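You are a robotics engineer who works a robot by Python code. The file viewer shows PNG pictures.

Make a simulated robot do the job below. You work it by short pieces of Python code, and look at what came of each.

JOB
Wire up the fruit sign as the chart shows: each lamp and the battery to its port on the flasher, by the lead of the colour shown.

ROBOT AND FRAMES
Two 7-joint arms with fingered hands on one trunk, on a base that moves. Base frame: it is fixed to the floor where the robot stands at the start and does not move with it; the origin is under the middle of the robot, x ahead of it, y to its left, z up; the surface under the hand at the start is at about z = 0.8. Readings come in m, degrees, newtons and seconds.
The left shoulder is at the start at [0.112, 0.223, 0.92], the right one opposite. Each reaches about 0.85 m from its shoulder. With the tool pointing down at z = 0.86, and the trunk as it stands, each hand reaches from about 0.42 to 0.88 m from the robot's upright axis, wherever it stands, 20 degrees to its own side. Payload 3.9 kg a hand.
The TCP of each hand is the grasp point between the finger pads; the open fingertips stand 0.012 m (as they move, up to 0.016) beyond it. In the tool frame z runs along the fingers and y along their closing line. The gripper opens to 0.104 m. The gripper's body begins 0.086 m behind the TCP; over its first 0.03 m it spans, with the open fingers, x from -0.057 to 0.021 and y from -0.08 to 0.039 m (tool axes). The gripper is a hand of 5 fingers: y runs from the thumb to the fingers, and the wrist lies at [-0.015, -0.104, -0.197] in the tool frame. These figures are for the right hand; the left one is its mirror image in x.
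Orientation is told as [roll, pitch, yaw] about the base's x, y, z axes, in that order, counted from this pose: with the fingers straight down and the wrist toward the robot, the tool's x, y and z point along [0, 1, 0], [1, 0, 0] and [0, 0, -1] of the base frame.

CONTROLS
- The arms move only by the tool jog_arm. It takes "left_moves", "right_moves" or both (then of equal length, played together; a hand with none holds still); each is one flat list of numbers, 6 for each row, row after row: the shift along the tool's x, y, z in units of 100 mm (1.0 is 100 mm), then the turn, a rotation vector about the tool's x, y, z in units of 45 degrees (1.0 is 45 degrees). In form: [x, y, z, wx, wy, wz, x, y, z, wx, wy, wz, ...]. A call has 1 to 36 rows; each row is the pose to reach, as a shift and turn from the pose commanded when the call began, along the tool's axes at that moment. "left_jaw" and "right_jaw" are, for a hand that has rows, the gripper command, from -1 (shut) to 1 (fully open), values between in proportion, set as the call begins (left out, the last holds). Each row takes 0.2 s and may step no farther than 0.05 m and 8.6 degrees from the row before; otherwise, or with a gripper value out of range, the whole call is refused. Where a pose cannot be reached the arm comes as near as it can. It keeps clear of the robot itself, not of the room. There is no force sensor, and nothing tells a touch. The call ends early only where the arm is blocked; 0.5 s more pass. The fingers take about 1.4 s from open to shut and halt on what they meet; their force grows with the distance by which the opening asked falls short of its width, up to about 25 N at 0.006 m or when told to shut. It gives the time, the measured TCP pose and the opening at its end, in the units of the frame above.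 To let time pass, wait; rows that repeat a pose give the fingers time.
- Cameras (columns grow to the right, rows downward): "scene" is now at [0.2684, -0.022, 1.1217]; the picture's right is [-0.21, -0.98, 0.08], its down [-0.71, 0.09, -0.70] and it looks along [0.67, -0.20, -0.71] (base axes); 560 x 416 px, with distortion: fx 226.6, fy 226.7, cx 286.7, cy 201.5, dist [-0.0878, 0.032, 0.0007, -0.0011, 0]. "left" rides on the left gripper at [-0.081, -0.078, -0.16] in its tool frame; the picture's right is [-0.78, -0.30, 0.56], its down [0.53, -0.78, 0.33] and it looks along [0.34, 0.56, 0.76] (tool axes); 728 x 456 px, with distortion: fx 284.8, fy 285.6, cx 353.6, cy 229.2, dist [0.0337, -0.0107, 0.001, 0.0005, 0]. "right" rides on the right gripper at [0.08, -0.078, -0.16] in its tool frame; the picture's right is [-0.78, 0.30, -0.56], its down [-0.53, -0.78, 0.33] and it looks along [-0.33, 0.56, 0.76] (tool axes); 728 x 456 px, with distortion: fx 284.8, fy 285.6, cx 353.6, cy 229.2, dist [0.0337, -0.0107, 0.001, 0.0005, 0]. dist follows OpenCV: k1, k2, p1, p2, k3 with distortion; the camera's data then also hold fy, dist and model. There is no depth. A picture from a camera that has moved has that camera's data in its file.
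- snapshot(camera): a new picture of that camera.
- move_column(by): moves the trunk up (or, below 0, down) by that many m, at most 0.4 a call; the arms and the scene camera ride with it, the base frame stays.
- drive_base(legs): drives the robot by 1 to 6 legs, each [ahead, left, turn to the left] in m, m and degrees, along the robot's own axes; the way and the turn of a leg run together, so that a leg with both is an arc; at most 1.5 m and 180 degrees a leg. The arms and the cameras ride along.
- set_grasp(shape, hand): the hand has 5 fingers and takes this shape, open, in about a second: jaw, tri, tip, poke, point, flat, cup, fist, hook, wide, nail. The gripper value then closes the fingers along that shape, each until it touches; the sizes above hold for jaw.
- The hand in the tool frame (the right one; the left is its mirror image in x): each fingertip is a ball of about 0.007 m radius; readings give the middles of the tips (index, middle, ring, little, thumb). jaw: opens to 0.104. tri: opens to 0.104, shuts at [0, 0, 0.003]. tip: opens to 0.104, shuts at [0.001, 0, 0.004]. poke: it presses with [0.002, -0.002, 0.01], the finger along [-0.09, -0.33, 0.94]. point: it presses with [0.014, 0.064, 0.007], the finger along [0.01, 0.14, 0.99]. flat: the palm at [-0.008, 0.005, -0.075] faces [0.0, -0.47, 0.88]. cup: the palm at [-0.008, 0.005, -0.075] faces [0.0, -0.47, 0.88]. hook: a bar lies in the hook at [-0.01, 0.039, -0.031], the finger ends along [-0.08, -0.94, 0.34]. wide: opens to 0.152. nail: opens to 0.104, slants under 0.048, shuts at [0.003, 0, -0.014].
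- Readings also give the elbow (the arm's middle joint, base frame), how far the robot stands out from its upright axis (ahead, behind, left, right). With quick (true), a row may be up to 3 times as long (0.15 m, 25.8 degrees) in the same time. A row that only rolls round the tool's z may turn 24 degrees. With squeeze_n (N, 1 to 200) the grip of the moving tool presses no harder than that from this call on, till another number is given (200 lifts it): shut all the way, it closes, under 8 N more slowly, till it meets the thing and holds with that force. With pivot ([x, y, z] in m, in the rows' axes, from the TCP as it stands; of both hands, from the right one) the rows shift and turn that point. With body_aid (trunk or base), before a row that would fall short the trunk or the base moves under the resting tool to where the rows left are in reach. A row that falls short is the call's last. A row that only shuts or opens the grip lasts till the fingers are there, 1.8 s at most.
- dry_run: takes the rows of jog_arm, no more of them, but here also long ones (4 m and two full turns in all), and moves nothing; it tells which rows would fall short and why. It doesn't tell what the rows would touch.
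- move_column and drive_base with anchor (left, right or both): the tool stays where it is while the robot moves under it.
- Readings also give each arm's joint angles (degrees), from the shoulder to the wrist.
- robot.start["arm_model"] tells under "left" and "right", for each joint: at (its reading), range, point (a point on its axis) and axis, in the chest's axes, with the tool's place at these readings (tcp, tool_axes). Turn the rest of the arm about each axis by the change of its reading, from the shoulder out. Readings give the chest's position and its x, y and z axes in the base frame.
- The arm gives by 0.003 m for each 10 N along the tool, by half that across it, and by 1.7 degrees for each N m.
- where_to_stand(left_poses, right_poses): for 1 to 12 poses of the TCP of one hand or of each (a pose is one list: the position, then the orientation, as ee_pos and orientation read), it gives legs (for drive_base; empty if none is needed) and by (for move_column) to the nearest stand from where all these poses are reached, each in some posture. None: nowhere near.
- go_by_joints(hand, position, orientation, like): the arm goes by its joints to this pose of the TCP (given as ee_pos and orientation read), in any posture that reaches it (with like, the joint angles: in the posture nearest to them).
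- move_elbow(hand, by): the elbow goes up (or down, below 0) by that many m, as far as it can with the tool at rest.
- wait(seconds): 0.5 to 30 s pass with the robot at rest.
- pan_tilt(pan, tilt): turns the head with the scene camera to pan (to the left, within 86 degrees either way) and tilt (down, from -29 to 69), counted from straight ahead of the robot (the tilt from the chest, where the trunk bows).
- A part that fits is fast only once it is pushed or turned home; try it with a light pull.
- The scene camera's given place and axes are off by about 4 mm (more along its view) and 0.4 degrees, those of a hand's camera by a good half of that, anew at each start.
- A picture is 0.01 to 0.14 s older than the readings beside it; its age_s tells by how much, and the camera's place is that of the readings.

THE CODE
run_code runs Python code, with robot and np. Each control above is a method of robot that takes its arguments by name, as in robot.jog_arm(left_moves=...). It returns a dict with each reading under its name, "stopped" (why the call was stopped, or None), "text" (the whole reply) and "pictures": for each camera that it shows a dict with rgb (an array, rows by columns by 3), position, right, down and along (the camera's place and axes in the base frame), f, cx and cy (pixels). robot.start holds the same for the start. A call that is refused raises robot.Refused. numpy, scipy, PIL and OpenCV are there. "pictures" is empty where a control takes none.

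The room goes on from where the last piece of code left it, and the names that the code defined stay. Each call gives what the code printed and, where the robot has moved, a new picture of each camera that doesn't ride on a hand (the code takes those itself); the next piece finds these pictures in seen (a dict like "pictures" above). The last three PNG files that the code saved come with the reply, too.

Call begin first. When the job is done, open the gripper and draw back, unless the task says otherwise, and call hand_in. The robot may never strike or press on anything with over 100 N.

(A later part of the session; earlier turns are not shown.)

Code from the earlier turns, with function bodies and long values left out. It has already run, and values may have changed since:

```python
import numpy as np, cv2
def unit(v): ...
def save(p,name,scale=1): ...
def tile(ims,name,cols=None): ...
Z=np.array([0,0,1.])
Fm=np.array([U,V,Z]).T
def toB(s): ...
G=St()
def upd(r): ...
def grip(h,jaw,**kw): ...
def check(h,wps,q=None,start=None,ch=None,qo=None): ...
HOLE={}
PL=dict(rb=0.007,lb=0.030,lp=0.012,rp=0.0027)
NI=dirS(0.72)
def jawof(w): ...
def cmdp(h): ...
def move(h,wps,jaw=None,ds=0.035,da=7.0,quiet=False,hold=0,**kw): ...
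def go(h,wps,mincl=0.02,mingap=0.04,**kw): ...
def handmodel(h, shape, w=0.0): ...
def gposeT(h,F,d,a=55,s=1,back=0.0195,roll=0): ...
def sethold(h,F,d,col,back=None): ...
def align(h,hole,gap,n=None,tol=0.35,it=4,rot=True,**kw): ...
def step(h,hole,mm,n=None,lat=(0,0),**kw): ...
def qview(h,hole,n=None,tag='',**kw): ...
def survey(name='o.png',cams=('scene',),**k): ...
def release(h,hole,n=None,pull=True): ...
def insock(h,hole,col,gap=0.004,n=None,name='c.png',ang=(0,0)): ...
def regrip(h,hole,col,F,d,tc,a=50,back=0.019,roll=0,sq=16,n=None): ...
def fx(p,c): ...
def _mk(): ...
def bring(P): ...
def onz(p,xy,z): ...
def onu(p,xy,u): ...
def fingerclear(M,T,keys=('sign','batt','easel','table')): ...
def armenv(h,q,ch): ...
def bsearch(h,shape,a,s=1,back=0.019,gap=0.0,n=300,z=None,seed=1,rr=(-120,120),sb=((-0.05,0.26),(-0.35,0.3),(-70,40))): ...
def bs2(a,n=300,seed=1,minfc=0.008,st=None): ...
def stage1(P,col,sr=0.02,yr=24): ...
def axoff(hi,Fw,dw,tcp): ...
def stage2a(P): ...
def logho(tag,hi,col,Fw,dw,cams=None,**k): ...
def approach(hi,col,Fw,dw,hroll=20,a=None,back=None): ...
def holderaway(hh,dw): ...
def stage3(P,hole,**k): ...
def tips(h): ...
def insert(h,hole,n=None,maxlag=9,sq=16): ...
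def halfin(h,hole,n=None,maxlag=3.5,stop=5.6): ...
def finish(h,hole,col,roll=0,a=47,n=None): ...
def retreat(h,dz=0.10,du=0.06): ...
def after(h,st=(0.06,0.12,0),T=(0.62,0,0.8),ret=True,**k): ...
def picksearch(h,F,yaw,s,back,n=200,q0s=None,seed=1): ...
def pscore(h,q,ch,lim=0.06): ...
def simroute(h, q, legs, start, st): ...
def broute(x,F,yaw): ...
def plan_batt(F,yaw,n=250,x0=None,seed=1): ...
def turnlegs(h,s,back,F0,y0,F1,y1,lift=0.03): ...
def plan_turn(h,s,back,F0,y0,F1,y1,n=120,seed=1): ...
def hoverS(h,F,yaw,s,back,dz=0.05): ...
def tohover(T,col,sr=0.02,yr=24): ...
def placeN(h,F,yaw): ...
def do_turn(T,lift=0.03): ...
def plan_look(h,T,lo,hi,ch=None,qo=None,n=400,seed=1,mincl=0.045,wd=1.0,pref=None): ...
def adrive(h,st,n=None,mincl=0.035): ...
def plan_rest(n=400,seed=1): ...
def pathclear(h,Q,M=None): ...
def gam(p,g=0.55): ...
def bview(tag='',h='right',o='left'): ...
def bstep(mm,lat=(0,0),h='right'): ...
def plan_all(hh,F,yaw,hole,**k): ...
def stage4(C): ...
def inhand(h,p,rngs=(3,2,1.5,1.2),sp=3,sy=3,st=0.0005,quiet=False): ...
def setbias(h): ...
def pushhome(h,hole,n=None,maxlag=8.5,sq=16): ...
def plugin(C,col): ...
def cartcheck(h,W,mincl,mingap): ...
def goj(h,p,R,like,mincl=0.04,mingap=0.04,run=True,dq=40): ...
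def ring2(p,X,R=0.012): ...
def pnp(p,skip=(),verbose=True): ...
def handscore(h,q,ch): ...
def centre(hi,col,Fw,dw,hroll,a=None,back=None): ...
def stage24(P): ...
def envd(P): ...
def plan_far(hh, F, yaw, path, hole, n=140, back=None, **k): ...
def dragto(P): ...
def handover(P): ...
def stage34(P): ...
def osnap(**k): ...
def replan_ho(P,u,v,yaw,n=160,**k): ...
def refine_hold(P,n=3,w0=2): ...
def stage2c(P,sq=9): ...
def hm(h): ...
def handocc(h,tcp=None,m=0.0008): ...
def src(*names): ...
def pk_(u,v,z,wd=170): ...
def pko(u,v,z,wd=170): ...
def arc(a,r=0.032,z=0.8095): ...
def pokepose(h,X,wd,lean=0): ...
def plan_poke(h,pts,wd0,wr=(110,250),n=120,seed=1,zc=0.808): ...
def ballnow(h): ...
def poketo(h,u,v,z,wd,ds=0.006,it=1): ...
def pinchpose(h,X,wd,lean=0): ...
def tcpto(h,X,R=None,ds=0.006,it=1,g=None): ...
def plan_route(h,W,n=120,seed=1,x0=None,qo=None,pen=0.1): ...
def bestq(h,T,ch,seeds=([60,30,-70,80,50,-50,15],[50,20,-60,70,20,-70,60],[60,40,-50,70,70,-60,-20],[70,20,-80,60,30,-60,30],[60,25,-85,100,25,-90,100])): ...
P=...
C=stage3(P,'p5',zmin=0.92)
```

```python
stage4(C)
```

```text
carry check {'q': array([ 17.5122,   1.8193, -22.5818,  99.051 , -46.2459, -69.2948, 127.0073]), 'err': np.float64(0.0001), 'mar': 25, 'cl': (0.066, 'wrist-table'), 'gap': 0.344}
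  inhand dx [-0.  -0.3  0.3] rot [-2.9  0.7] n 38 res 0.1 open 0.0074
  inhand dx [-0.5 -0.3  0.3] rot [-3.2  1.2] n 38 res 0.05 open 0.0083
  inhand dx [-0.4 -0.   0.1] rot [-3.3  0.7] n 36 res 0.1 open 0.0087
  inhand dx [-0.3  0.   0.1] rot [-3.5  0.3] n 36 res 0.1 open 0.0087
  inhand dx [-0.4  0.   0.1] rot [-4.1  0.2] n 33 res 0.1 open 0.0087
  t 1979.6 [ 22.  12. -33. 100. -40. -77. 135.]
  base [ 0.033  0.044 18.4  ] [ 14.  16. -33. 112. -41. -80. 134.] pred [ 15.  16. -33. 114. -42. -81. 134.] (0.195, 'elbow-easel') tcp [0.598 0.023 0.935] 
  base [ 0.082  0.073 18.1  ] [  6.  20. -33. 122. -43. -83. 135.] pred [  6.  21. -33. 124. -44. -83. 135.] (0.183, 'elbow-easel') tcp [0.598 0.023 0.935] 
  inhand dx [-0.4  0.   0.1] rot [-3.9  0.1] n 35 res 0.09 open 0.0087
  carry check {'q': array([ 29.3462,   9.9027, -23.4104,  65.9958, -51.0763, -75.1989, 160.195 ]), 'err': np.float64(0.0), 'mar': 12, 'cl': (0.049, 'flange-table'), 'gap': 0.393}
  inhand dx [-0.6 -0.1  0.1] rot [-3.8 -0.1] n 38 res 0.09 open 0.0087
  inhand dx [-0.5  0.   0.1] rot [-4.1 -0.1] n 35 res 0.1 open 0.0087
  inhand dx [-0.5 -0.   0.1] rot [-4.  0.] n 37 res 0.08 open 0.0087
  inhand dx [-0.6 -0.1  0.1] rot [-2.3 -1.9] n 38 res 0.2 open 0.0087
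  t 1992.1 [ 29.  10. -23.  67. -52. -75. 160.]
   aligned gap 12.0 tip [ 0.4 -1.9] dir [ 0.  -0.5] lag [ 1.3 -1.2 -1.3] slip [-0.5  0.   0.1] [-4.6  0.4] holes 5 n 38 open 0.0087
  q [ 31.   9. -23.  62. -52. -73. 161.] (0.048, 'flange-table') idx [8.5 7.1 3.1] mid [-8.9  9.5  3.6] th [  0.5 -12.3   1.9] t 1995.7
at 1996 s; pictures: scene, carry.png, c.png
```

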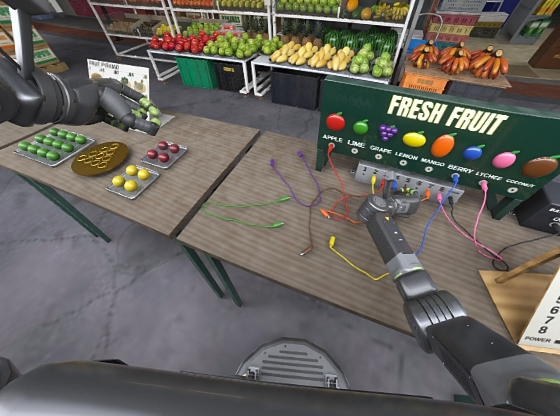

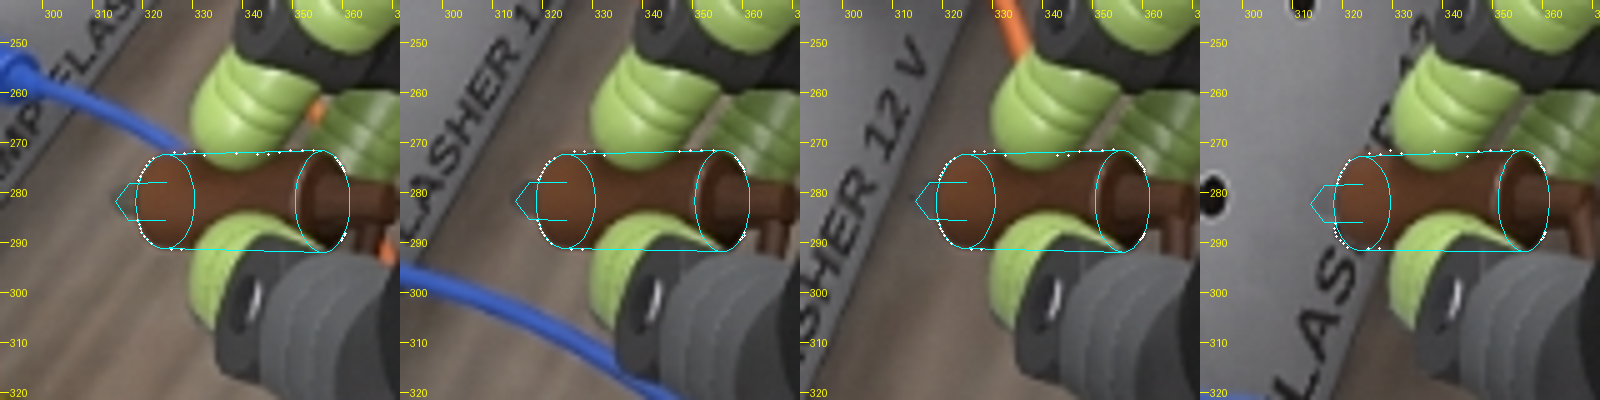

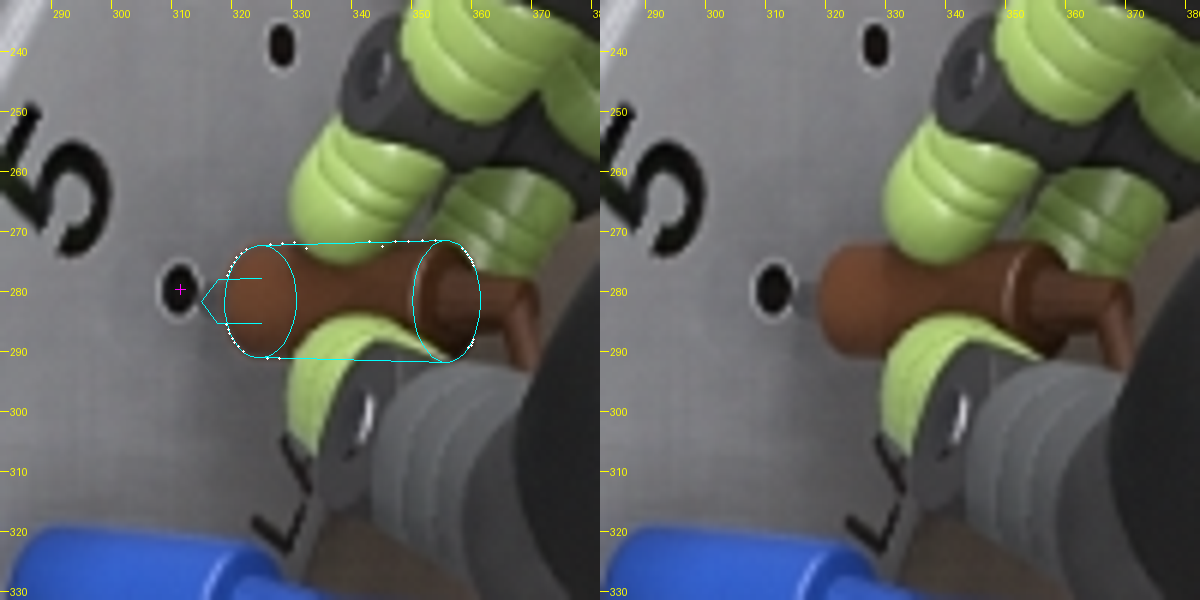

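```python
src('align','inhand')
h='right'; hole='p5'
for k in range(2): qview(h,hole,tag='again')
align(h,hole,0.013,NI,it=3,tol=0.4)
G.sims=[]
for k in range(2): qview(h,hole,tag='again')
```

```text
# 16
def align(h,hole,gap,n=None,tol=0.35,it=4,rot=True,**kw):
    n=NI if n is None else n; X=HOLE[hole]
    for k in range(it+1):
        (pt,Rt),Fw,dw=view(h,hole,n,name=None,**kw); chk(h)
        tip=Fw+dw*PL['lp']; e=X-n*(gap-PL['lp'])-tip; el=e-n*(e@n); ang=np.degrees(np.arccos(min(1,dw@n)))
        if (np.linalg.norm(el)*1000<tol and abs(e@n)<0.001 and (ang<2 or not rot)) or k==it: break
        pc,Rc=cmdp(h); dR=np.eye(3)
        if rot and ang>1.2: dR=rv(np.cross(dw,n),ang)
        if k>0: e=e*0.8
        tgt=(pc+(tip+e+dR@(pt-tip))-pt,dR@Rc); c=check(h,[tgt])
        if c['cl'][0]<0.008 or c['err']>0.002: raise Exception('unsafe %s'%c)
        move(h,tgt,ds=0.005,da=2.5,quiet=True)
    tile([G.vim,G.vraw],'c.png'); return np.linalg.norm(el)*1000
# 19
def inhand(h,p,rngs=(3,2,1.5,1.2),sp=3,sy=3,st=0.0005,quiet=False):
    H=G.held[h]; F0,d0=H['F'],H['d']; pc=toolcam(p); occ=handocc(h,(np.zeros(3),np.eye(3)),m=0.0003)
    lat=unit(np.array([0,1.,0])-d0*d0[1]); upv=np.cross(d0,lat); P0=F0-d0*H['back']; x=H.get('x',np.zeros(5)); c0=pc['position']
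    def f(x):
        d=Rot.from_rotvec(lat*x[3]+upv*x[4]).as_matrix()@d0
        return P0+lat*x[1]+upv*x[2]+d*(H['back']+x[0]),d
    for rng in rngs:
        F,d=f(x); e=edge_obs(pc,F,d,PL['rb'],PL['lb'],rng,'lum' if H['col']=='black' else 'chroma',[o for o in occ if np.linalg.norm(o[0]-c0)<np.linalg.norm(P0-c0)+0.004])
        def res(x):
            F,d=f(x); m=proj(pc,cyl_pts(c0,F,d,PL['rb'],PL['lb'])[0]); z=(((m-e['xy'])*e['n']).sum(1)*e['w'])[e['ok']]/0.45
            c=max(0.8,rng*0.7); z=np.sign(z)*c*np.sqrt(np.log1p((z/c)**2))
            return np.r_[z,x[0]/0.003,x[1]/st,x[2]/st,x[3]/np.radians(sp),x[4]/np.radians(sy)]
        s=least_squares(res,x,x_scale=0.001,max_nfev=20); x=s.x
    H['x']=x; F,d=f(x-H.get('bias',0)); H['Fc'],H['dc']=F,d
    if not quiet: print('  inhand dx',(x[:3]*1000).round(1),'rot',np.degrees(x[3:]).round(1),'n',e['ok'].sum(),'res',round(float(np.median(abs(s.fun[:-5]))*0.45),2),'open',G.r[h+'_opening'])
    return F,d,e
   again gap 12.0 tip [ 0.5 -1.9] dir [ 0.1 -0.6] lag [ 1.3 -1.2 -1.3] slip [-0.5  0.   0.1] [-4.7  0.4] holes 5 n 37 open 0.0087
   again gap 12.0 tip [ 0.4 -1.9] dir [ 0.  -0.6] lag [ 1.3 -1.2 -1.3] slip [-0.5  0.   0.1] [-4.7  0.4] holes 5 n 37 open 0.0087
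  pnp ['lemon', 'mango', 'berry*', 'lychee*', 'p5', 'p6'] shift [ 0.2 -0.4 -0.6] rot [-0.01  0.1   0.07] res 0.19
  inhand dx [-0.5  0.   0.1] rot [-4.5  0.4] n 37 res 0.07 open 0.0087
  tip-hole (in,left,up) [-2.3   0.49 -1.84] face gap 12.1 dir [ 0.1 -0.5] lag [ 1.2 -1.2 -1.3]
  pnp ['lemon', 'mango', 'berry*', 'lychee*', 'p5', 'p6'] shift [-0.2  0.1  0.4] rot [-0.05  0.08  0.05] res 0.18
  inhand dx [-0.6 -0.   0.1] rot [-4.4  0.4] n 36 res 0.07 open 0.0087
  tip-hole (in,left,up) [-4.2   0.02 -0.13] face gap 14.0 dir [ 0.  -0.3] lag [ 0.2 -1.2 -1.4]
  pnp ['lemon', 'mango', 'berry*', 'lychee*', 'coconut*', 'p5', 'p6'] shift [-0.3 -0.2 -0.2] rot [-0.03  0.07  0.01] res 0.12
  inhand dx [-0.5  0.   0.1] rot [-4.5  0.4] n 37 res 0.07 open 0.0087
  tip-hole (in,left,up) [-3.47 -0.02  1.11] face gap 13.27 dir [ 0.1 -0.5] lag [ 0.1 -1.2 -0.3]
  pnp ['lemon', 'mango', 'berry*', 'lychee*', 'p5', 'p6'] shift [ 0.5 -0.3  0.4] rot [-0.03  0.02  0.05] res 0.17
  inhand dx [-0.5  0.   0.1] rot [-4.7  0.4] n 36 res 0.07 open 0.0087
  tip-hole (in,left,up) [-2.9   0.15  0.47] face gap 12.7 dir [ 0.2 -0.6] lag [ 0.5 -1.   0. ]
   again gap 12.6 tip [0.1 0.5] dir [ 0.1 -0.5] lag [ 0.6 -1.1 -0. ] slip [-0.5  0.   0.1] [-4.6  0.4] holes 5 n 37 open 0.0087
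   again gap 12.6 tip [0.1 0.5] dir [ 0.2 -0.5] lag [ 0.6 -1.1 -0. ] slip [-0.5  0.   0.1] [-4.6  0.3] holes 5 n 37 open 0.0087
at 1997 s; pictures: scene, c.png
```

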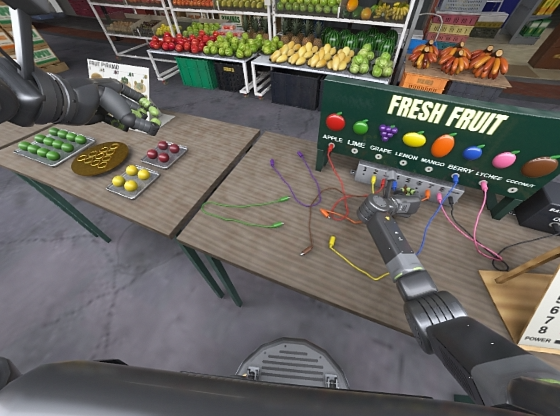

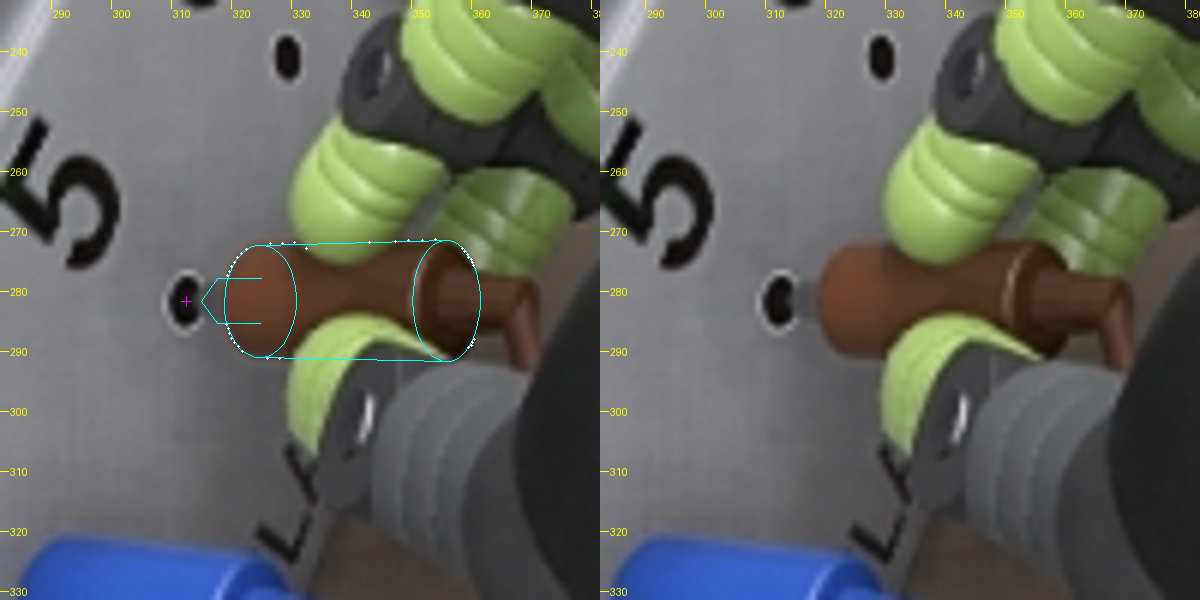

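```python
ok=halfin(h,hole); print(ok)
if ok: ok2=pushhome(h,hole); print(ok2,tips(h))
```

```text
start gap 12.6 tip [0.1 0.5] dir [ 0.2 -0.5] lag [ 0.6 -1.1 -0. ] slip [-0.5  0.   0.1] [-4.7  0.3] holes 5 n 37 open 0.0087
   +1.2 gap 12.4 tip [ 0.1 -0.7] dir [ 0.1 -0.6] lag [-0.4 -1.  -0.9] slip [-0.5  0.   0.1] [-4.8  0.4] holes 5 n 37 open 0.0087
   +1.2 gap 10.9 tip [-0.6 -1.1] dir [ 0.1 -0.7] lag [-0.1 -1.6 -1.6] slip [-0.5  0.   0.1] [-4.8  0.4] holes 5 n 37 open 0.0087
   +1.2 gap 9.9 tip [-0.4 -0.4] dir [-0.1 -0.4] lag [-0.3 -1.4 -1. ] slip [-0.6 -0.   0.1] [-4.5  0.6] holes 5 n 36 open 0.0087
   +1.2 gap 8.8 tip [0. 0.] dir [-0.3  1.1] lag [-0.4 -0.9 -1.4] slip [-0.6 -0.   0.1] [-3.   0.8] holes 5 n 35 open 0.0087
   +1.2 gap 8.2 tip [0.2 0.2] dir [-0.9 -0.1] lag [-0.8 -0.4 -0.6] slip [-0.8  0.1  0.1] [-4.2  1.3] holes 5 n 35 open 0.0087
   +1.2 gap 7.5 tip [0.1 0.1] dir [-0.2  1.6] lag [-1.3 -0.8 -1.5] slip [-0.8 -0.   0. ] [-2.6  0.6] holes 5 n 37 open 0.0088
   +1.5 gap 6.6 tip [0.1 0.1] dir [0.4 1.8] lag [-1.5 -1.3 -1.6] slip [-1.1 -0.1  0.1] [-2.3  0. ] holes 5 n 36 open 0.0091
   +1.5 gap 6.3 tip [0.2 0.1] dir [0.7 1.8] lag [-2.7 -1.4 -1.5] slip [-1.2 -0.2  0.1] [-2.3 -0.2] holes 5 n 38 open 0.0091
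   +1.5 gap 5.8 tip [0.3 0.3] dir [0.3 2.5] lag [-3.5 -1.1 -1.7] slip [-1.4 -0.2  0.1] [-1.6  0.2] holes 5 n 35 open 0.0092
   +1.5 gap 4.7 tip [0.2 0.3] dir [1.  1.3] lag [-3.3 -1.5 -1.1] slip [-2.  -0.1  0.1] [-2.7 -0.7] holes 4 n 37 open 0.0096
True
   +1.5 gap 4.7 tip [0.3 0.4] dir [0.2 0.7] lag [-4.4 -0.8 -0.7] slip [-2.4  0.1  0.1] [-3.4  0.2] holes 4 n 37 open 0.0068
   +1.5 gap 4.3 tip [0.4 0.4] dir [-0.4  0.7] lag [-5.2 -0.4 -0.7] slip [-2.7  0.1  0.1] [-3.5  0.8] holes 4 n 36 open 0.0068
   +1.5 gap 0.3 tip [0.5 0.7] dir [1.1 0.9] lag [-2.9 -1.  -0.5] slip [-2.5  0.   0.1] [-3.2 -0.6] holes 4 n 37 open 0.0068
   +1.5 gap 0.2 tip [0.5 0.8] dir [1.  0.7] lag [-4.2 -1.  -0.4] slip [-2.6  0.   0.1] [-3.4 -0.5] holes 4 n 36 open 0.0068
  home
True idx [9.6 4.6 2.8] mid [-10.2   9.1   4.6] th [ -1.4 -11.4   2. ] t 2005.8
at 2006 s; pictures: scene, c.png
```

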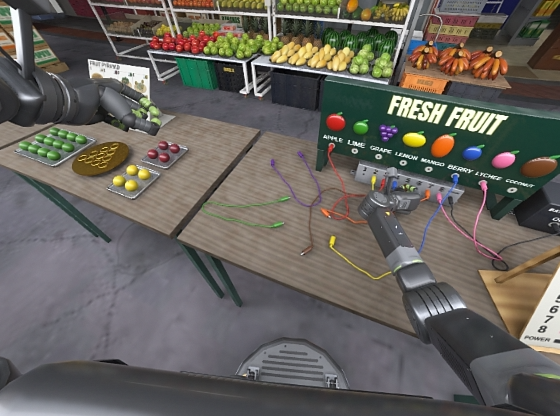

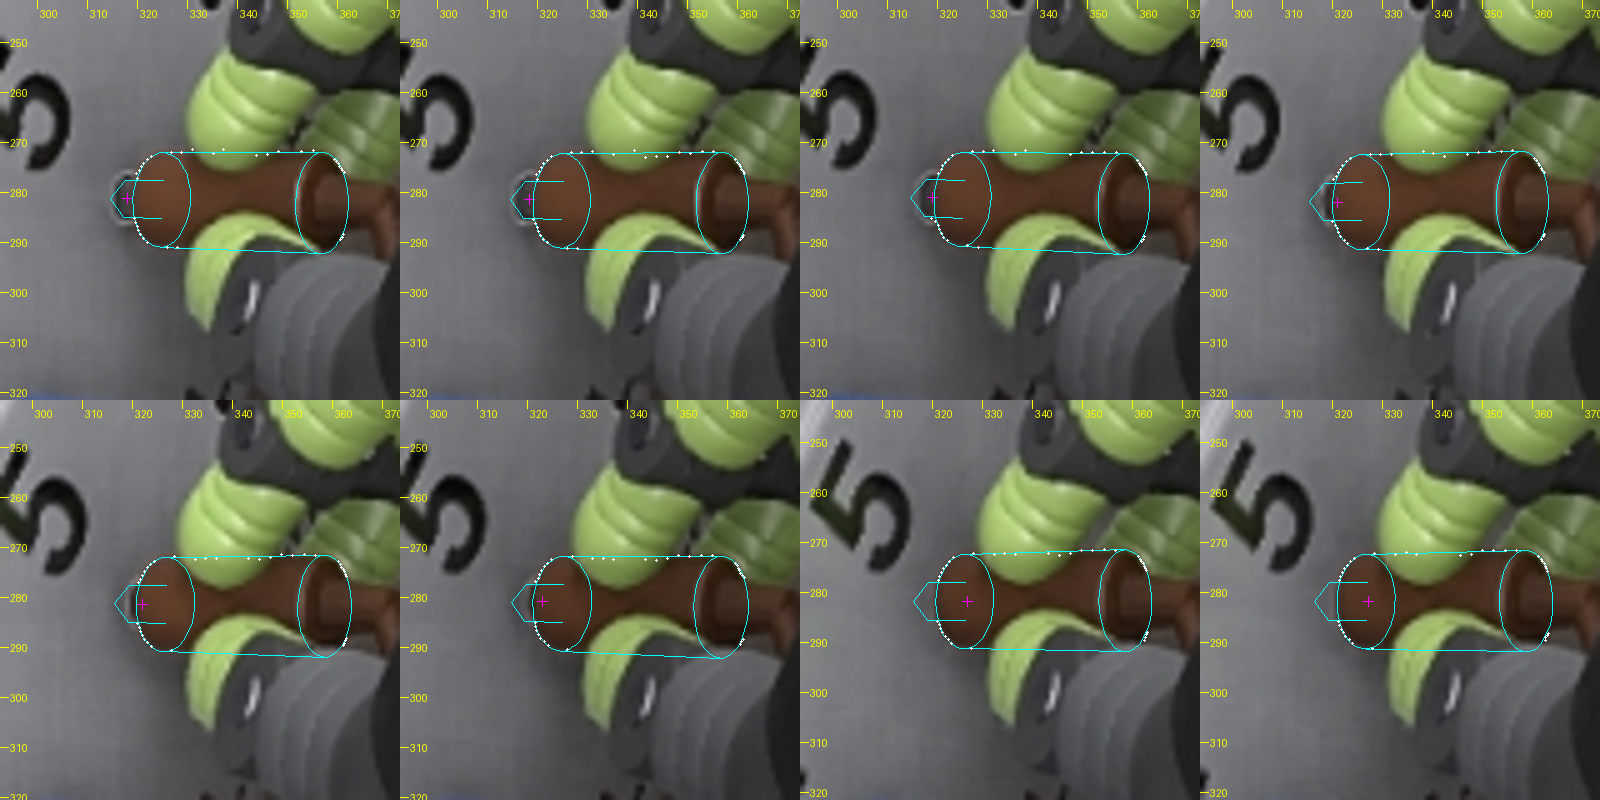

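```python
release(h,hole)
ims=[]
for ho,c in (('p2','yellow'),('p3','red'),('p4','blue'),('p7','orange')):
    try: insock(h,ho,c,gap=0.0005,name=None); ims.append(G.vim.resize((420,420)))
    except Exception as e: print(ho,e)
tile(ims,'c.png')
```

```text
-4.5 gap 0.3 tip [0.5 0.9] dir [0.7 1. ] lag [-0.3 -0.7 -0.5] slip [-2.   0.2 -0. ] [-3.3 -0.2] holes 4 n 38 open 0.0062
   -2.0 gap 0.3 tip [0.6 1. ] dir [1.2 0.7] lag [ 1.5 -0.9 -0.3] slip [-1.8  0.2  0. ] [-3.5 -0.7] holes 4 n 39 open 0.0065
  light pull: gap 0.3 -> 0.3
   +1.5 gap 0.3 tip [0.6 1.1] dir [1.3 0.9] lag [ 0.  -0.8 -0.3] slip [-1.8  0.2 -0. ] [-3.2 -0.8] holes 4 n 39 open 0.0065
  seated? p5 brown gap -0.4 n 43 res 0.03 holes 7
  in socket p2 gap 1.1 tilt(left,up) [3.5 0.5] off [-0.4 -0. ] n 16 res 0.03 holes 7
  in socket p3 gap 3.9 tilt(left,up) [-3.  1.] off [0.1 0.1] n 56 res 0.08 holes 7
  in socket p4 gap -0.0 tilt(left,up) [-0.4  0.6] off [-0.1  0.1] n 56 res 0.04 holes 7
  in socket p7 gap 0.0 tilt(left,up) [ 0.4 -1.2] off [-0.1  0.1] n 33 res 0.03 holes 7
at 2013 s; pictures: scene, s.png, c.png
```

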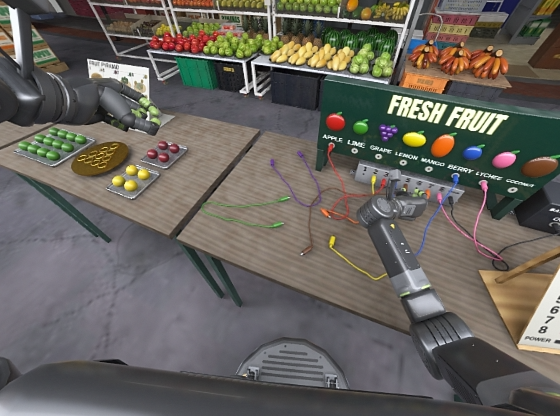

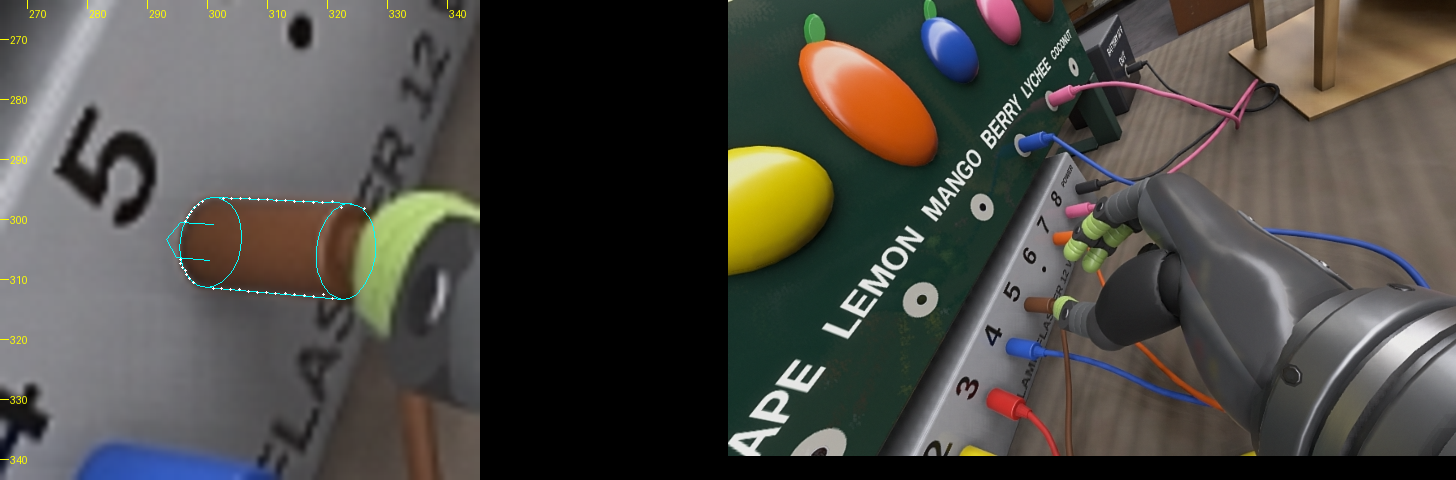

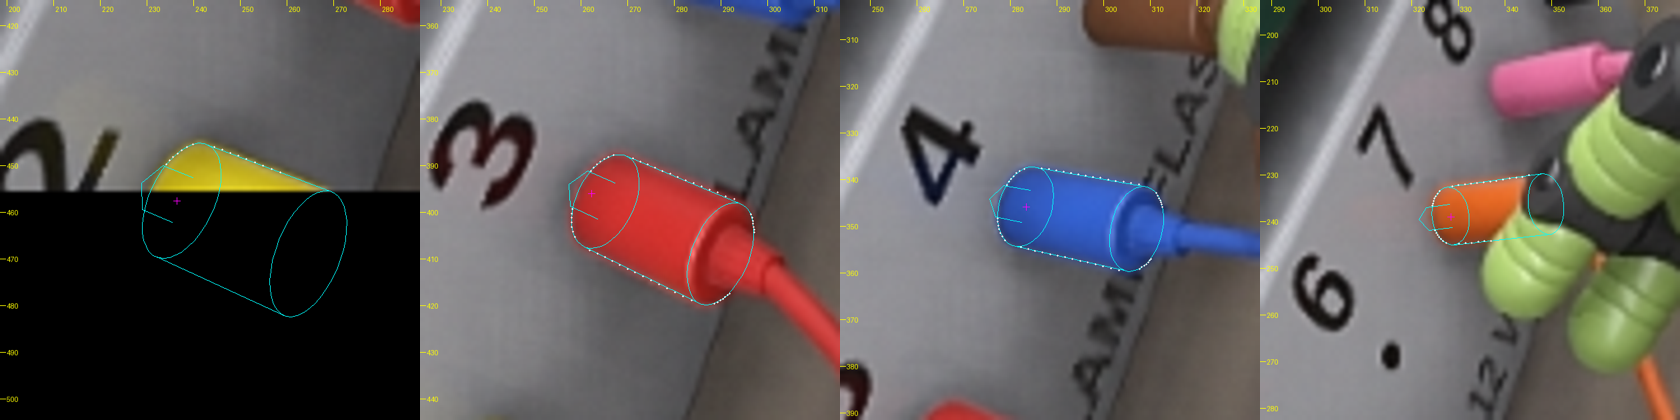

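```python
pc,Rc=cmdp(h); n=NI
tk=gposeT(h,HOLE['p3']-n*0.004,n,50,1,0.019,0); u_=unit(np.cross(n,tk[1][:,1])); u_*=np.sign(u_[2])
W=[(tk[0]-n*0.05+u_*0.03+Z*0.012,tk[1])]; print(check(h,W+[(tk[0]-n*0.022+u_*0.022,tk[1]),tk]))
go(h,W,ds=0.015,da=4)
ims=[]
for ho,c in (('p2','yellow'),('p3','red'),('p4','blue')):
    insock(h,ho,c,gap=0.002,name=None); ims.append(G.vim.resize((480,480)))
tile(ims,'c.png'); save(G.lastp,'s.png')
```

```text
{'q': array([ 44.3231,  -0.2238, -22.0655,  47.412 , -43.8049, -79.1668, 148.1165]), 'err': np.float64(0.0001), 'mar': 23, 'cl': (0.055, 'cam-sign'), 'gap': 0.384}
right at [0.7527 0.0112 0.8884] err [ 1.2 -0.9 -0.6] 0.4 q [ 36.   2. -22.  72. -44. -92. 138.] open 0.0233 t 2014.4
  in socket p2 gap 1.6 tilt(left,up) [ 2.9 -0.7] off [-0.2  0.2] n 56 res 0.1 holes 6
  in socket p3 gap 3.8 tilt(left,up) [-3.2  0.9] off [0.1 0. ] n 56 res 0.08 holes 6
  in socket p4 gap -0.0 tilt(left,up) [-0.1  0.6] off [-0.   0.1] n 56 res 0.07 holes 6
at 2014 s; pictures: scene, c.png, s.png
```

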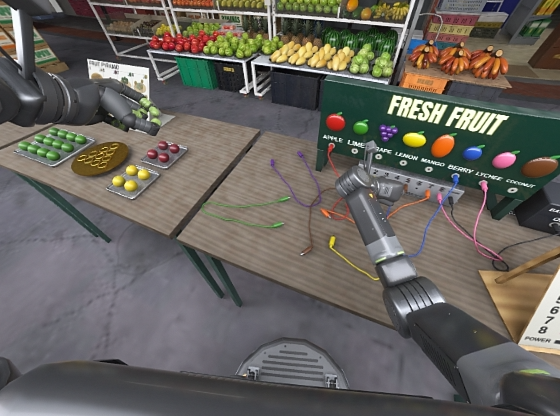

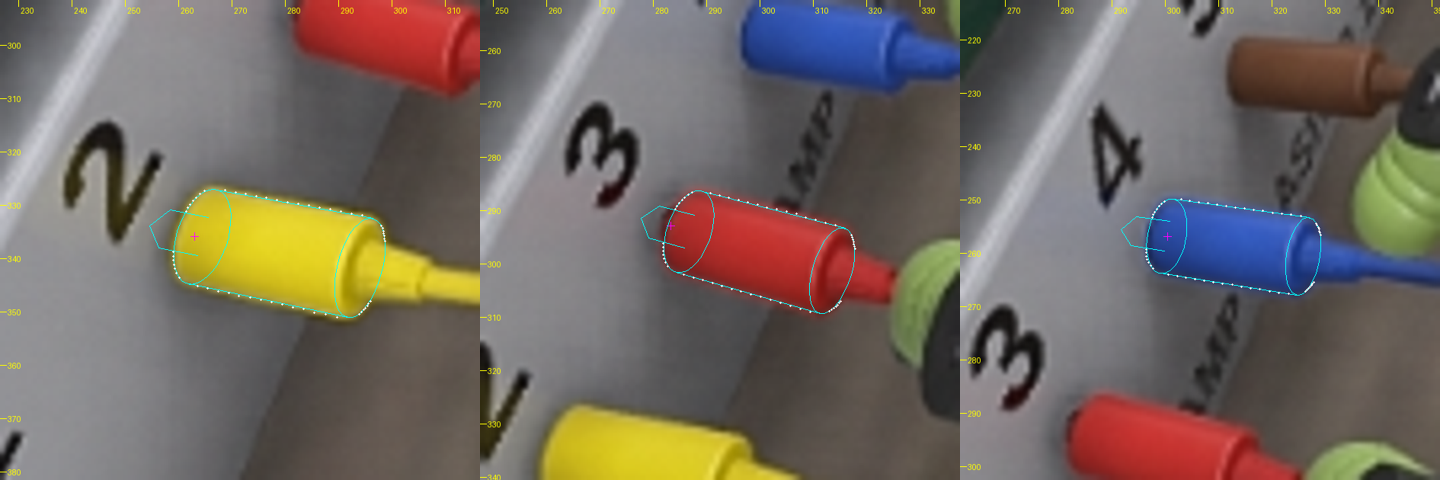

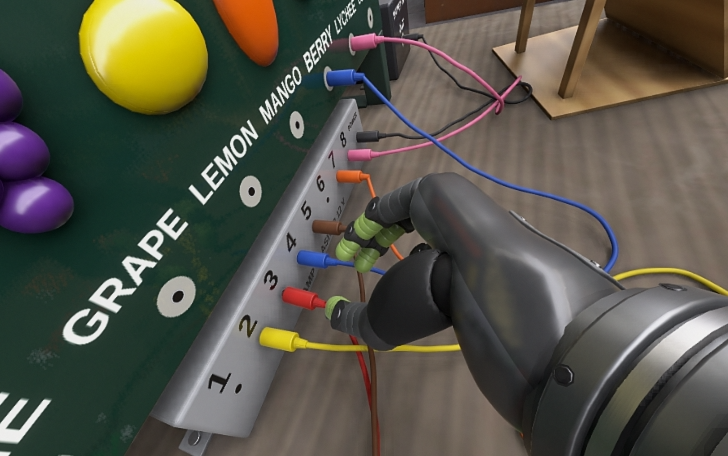

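```python
def nbgap(h,hole,a,w,back=0.019,gap=0.0,roll=0,others=None):
    M=handmodel(h,'tri',w); T=gposeT(h,HOLE[hole]-NI*gap,NI,a,1,back,roll); Pp=M[0]@T[1].T+T[0]; o=[]
    for k in (others or G.filled):
        if k==hole or np.linalg.norm(HOLE[k]-HOLE[hole])>0.06: continue
        rel=Pp-HOLE[k]; s=-(rel@NI); r=np.linalg.norm(rel+np.outer(s,NI),axis=1)
        d1=np.hypot(np.maximum(r-0.0073,0),np.maximum(s-0.029,0))-M[1]; d2=np.hypot(np.maximum(r-0.0035,0),np.maximum(s-0.04,0))-M[1]
        o.append((k,round(float(min(d1.min(),d2.min()))*1000,1)))
    return o
for a in (48,54,60):
    for w in (0,0.003,0.006): print(a,w,nbgap(h,'p3',a,w))
print(PL)
```

```text
48 0 [('p2', 6.2), ('p4', 4.2)]
48 0.003 [('p2', 3.6), ('p4', 1.7)]
48 0.006 [('p2', 1.2), ('p4', -1.0)]
54 0 [('p2', 5.8), ('p4', 3.4)]
54 0.003 [('p2', 3.1), ('p4', 0.9)]
54 0.006 [('p2', 0.7), ('p4', -1.7)]
60 0 [('p2', 5.4), ('p4', 2.8)]
60 0.003 [('p2', 2.8), ('p4', 0.2)]
60 0.006 [('p2', 0.3), ('p4', -2.3)]
{'rb': 0.0067, 'lb': 0.0274, 'lp': 0.0098, 'rp': 0.0027}
at 2014 s; pictures: none, as the robot has not moved
```

```python
code='''
def wopen(hole): return 0.0185 if hole[0]=='p' and hole[1].isdigit() else 0.025
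def release(h,hole,n=None,pull=True):
    n=NI if n is None else n; col=G.held[h]['col']; L=G.last
    L=step(h,hole,-(G.l0-L['lag'][0])-0.3,n)
    if pull:
        g=L['gap']; L=step(h,hole,-1.8,n); print('  light pull: gap %.1f -> %.1f'%(g,L['gap']))
        if L['gap']>g+1.0: raise Exception('came loose')
        step(h,hole,2.2,n)
    grip(h,jawof(wopen(hole))); G.filled.add(hole); H=G.held.pop(h); pc,Rc=cmdp(h)
    u_=unit(np.cross(n,Rc[:,1])); u_*=np.sign(u_[2])
    move(h,[(pc-n*0.002+u_*0.008,Rc),(pc-n*0.016+u_*0.024,Rc),(pc-n*0.06+u_*0.03+Z*0.012,Rc)],ds=0.008,quiet=True)
    return insock(h,hole,col,0.0003,n,name='s.png')[3]
def onto(h,hole,col,gap,a=56,roll=0,n=None,back=0.019,low=0.0005):
    n=NI if n is None else n; G.filled.discard(hole); grip(h,jawof(wopen(hole)))
    F,d,tc,g=insock(h,hole,col,gap,n,name=None)
    for dn,du in ((0.016,0.026),(0.003,0.015),(0.0,0.0),(0.0,0.0)):
        tk=gposeT(h,F-Z*low,unit(d+n),a,1,back,roll); u_=unit(np.cross(n,tk[1][:,1])); u_*=np.sign(u_[2]); pc,Rc=cmdp(h)
        e=tk[0]-n*dn+u_*du-tc[0]; dR=tk[1]@tc[1].T; print('  onto err',(e@Fm*1000).round(1))
        if np.linalg.norm(e)<0.0008: break
        go(h,(pc+e,dR@Rc),ds=0.008 if du>0.02 else 0.004,da=4,quiet=True,mincl=0.012)
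        F,d,tc,g=insock(h,hole,col,g/1000,n,name=None,ang=(d@np.cross(Z,n),d[2]))
    grip(h,-1,squeeze_n=9); upd(robot.wait(seconds=0.5))
    F,d,tc,g=insock(h,hole,col,g/1000,n,ang=(d@np.cross(Z,n),d[2]))
    sethold(h,tc[1].T@(F-tc[0]),tc[1].T@d,col,back); print('  a',round(G.held[h]['a']),'open',G.r[h+'_opening'],tips(h))
    G.sims=[]; L=qview(h,hole,n,tag='start'); G.l0=L['lag'][0]
def finish(h,hole,col,roll=0,a=54,n=None):
    L=G.last; step(h,hole,-max(0,G.l0-L['lag'][0]-1.0),n); grip(h,jawof(wopen(hole)+0.002))
    F,d,tc,g=insock(h,hole,col,gap=L['gap']/1000,n=n,name=None)
    if g>8.5: raise Exception('plug came out')
    regrip(h,hole,col,F-Z*0.0005,d,tc,a=a,roll=roll,n=n,sq=9)
    G.sims=[]; L=qview(h,hole,n,tag='start'); G.l0=L['lag'][0]
    return pushhome(h,hole,n)
'''
open('h20.py','w').write(code); exec(code)
onto('right','p3','red',0.0038)
```

```text
in socket p3 gap 3.9 tilt(left,up) [-3.3  0.5] off [0.1 0. ] n 56 res 0.07 holes 6
  onto err [ 32.6   2.7 -16.3]
  in socket p3 gap 3.8 tilt(left,up) [-3.  -0.1] off [ 0.1 -0. ] n 39 res 0.08 holes 6
  onto err [ 13.7  -0.4 -10.9]
  in socket p3 gap 3.7 tilt(left,up) [-2.9  0.7] off [ 0. -0.] n 36 res 0.07 holes 6
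  onto err [  2.6   0.1 -14.3]
  in socket p3 gap 4.0 tilt(left,up) [-3.3  0.5] off [0.1 0.1] n 54 res 0.1 holes 6
  onto err [ 1.4 -0.7 -0.8]
  in socket p3 gap 3.9 tilt(left,up) [-3.2  0.5] off [0.1 0. ] n 52 res 0.07 holes 6
  in socket p3 gap 4.0 tilt(left,up) [ 0.4 -0.3] off [-0.1  0.1] n 37 res 0.05 holes 6
  a 56 open 0.0031 idx [9.1 9.6 4.7] mid [-9.1  7.9  3.7] th [  0.6 -12.4   4.2] t 2023.6
   start gap 4.1 tip [0.  0.4] dir [0.5 0.1] lag [-0.2 -1.4 -1.9] slip [-0.1 -0.  -0.1] [ 0.4 -0.1] holes 6 n 37 open 0.0031
at 2024 s; pictures: scene, c.png
```

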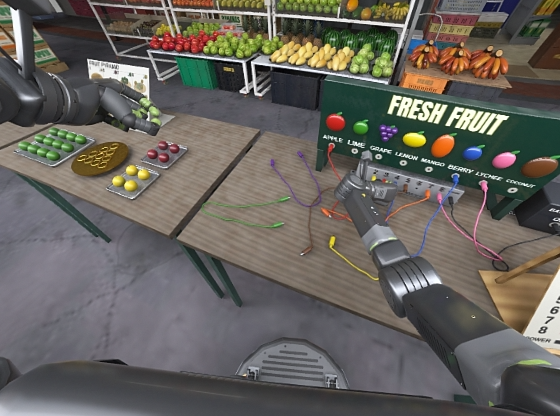

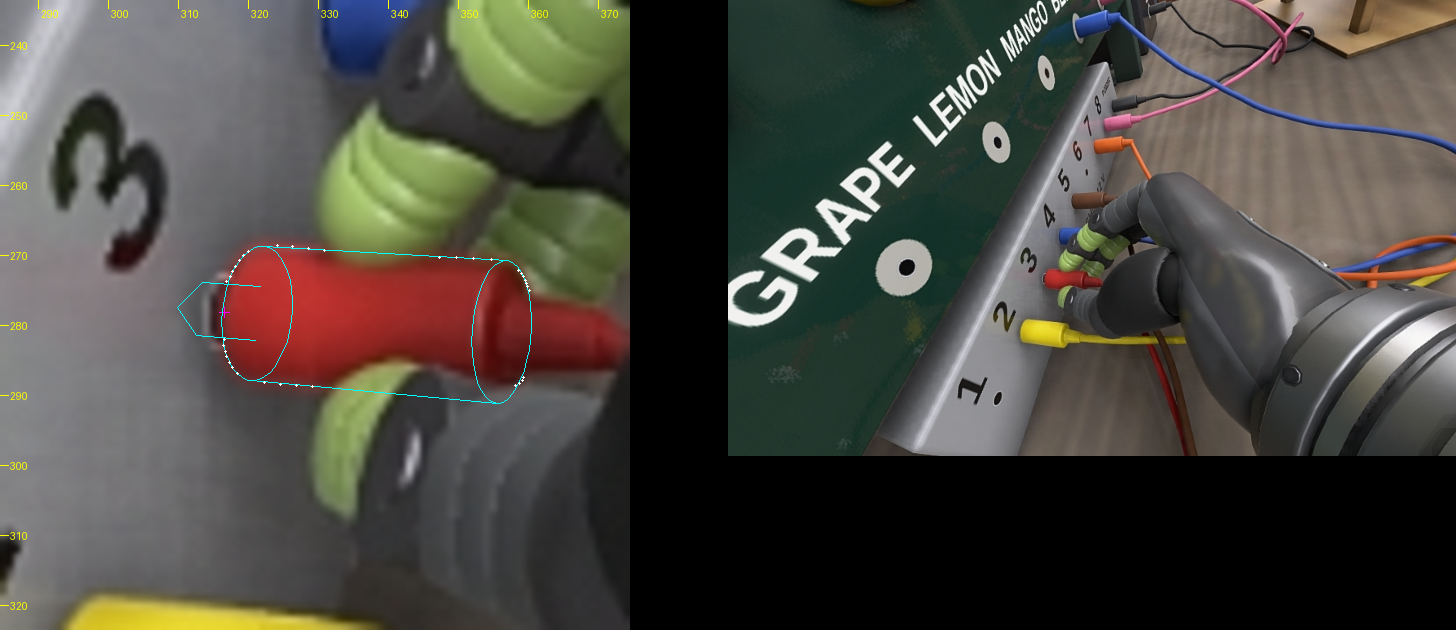

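```python
ok=pushhome('right','p3'); print(tips('right'))
if ok: release('right','p3')
```

```text
+1.5 gap 4.2 tip [0.2 0.6] dir [ 2.6 -2. ] lag [-1.1 -1.5 -1. ] slip [-0.7  0.7 -0.5] [-1.7 -2.1] holes 6 n 40 open 0.0028
   +1.5 gap 4.2 tip [0.2 0.7] dir [ 3.6 -2.3] lag [-2.  -2.  -0.7] slip [-1.3  0.7 -0.5] [-2.1 -3.2] holes 6 n 39 open 0.0029
   +1.5 gap 4.1 tip [0.2 0.7] dir [ 3.4 -2.9] lag [-3.1 -1.8 -0.5] slip [-1.7  0.8 -0.4] [-2.6 -3.1] holes 6 n 39 open 0.0029
   +1.5 gap 3.8 tip [0.3 0.7] dir [ 3.8 -2.6] lag [-4.  -1.9 -0.6] slip [-1.9  0.7 -0.4] [-2.3 -3.5] holes 6 n 39 open 0.0029
   +1.5 gap 2.6 tip [0.3 0.6] dir [ 4.2 -2.7] lag [-4.1 -2.1 -0.7] slip [-2.1  0.6 -0.4] [-2.4 -3.9] holes 6 n 39 open 0.0029
   +1.5 gap 1.1 tip [0.5 0.7] dir [ 4.  -2.2] lag [-4.1 -1.8 -0.8] slip [-2.1  0.7 -0.5] [-1.9 -3.7] holes 6 n 39 open 0.0029
   +1.5 gap 0.9 tip [0.6 0.7] dir [ 4.3 -2.1] lag [-4.5 -1.7 -0.9] slip [-3.   0.7 -0.5] [-1.8 -4. ] holes 6 n 39 open 0.0027
   +1.5 gap 0.9 tip [0.7 0.8] dir [ 4.5 -1.9] lag [-5.3 -1.7 -1. ] slip [-3.7  0.6 -0.5] [-1.6 -4.3] holes 6 n 39 open 0.0027
  home
idx [9.1 9.6 4.7] mid [-10.    6.6   2.8] th [-3.6 -9.9  2.6] t 2029.6
   -5.4 gap 0.8 tip [0.7 0.9] dir [ 3.9 -2.4] lag [-0.6 -1.2 -0.8] slip [-3.   1.  -0.6] [-2.3 -3.7] holes 6 n 38 open 0.0028
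   -1.8 gap 0.8 tip [0.6 0.7] dir [ 3.8 -2.5] lag [ 1.  -1.1 -0.9] slip [-2.8  1.1 -0.7] [-2.5 -3.5] holes 6 n 38 open 0.0023
  light pull: gap 0.8 -> 0.8
   +2.2 gap 0.8 tip [0.8 0.9] dir [ 4.  -2.3] lag [-1.2 -1.1 -0.9] slip [-2.7  1.1 -0.7] [-2.2 -3.8] holes 6 n 38 open 0.0023
  in socket p3 gap 0.4 tilt(left,up) [ 2.  -1.2] off [-0.2  0.2] n 56 res 0.07 holes 7
at 2037 s; pictures: scene, c.png, s.png
```

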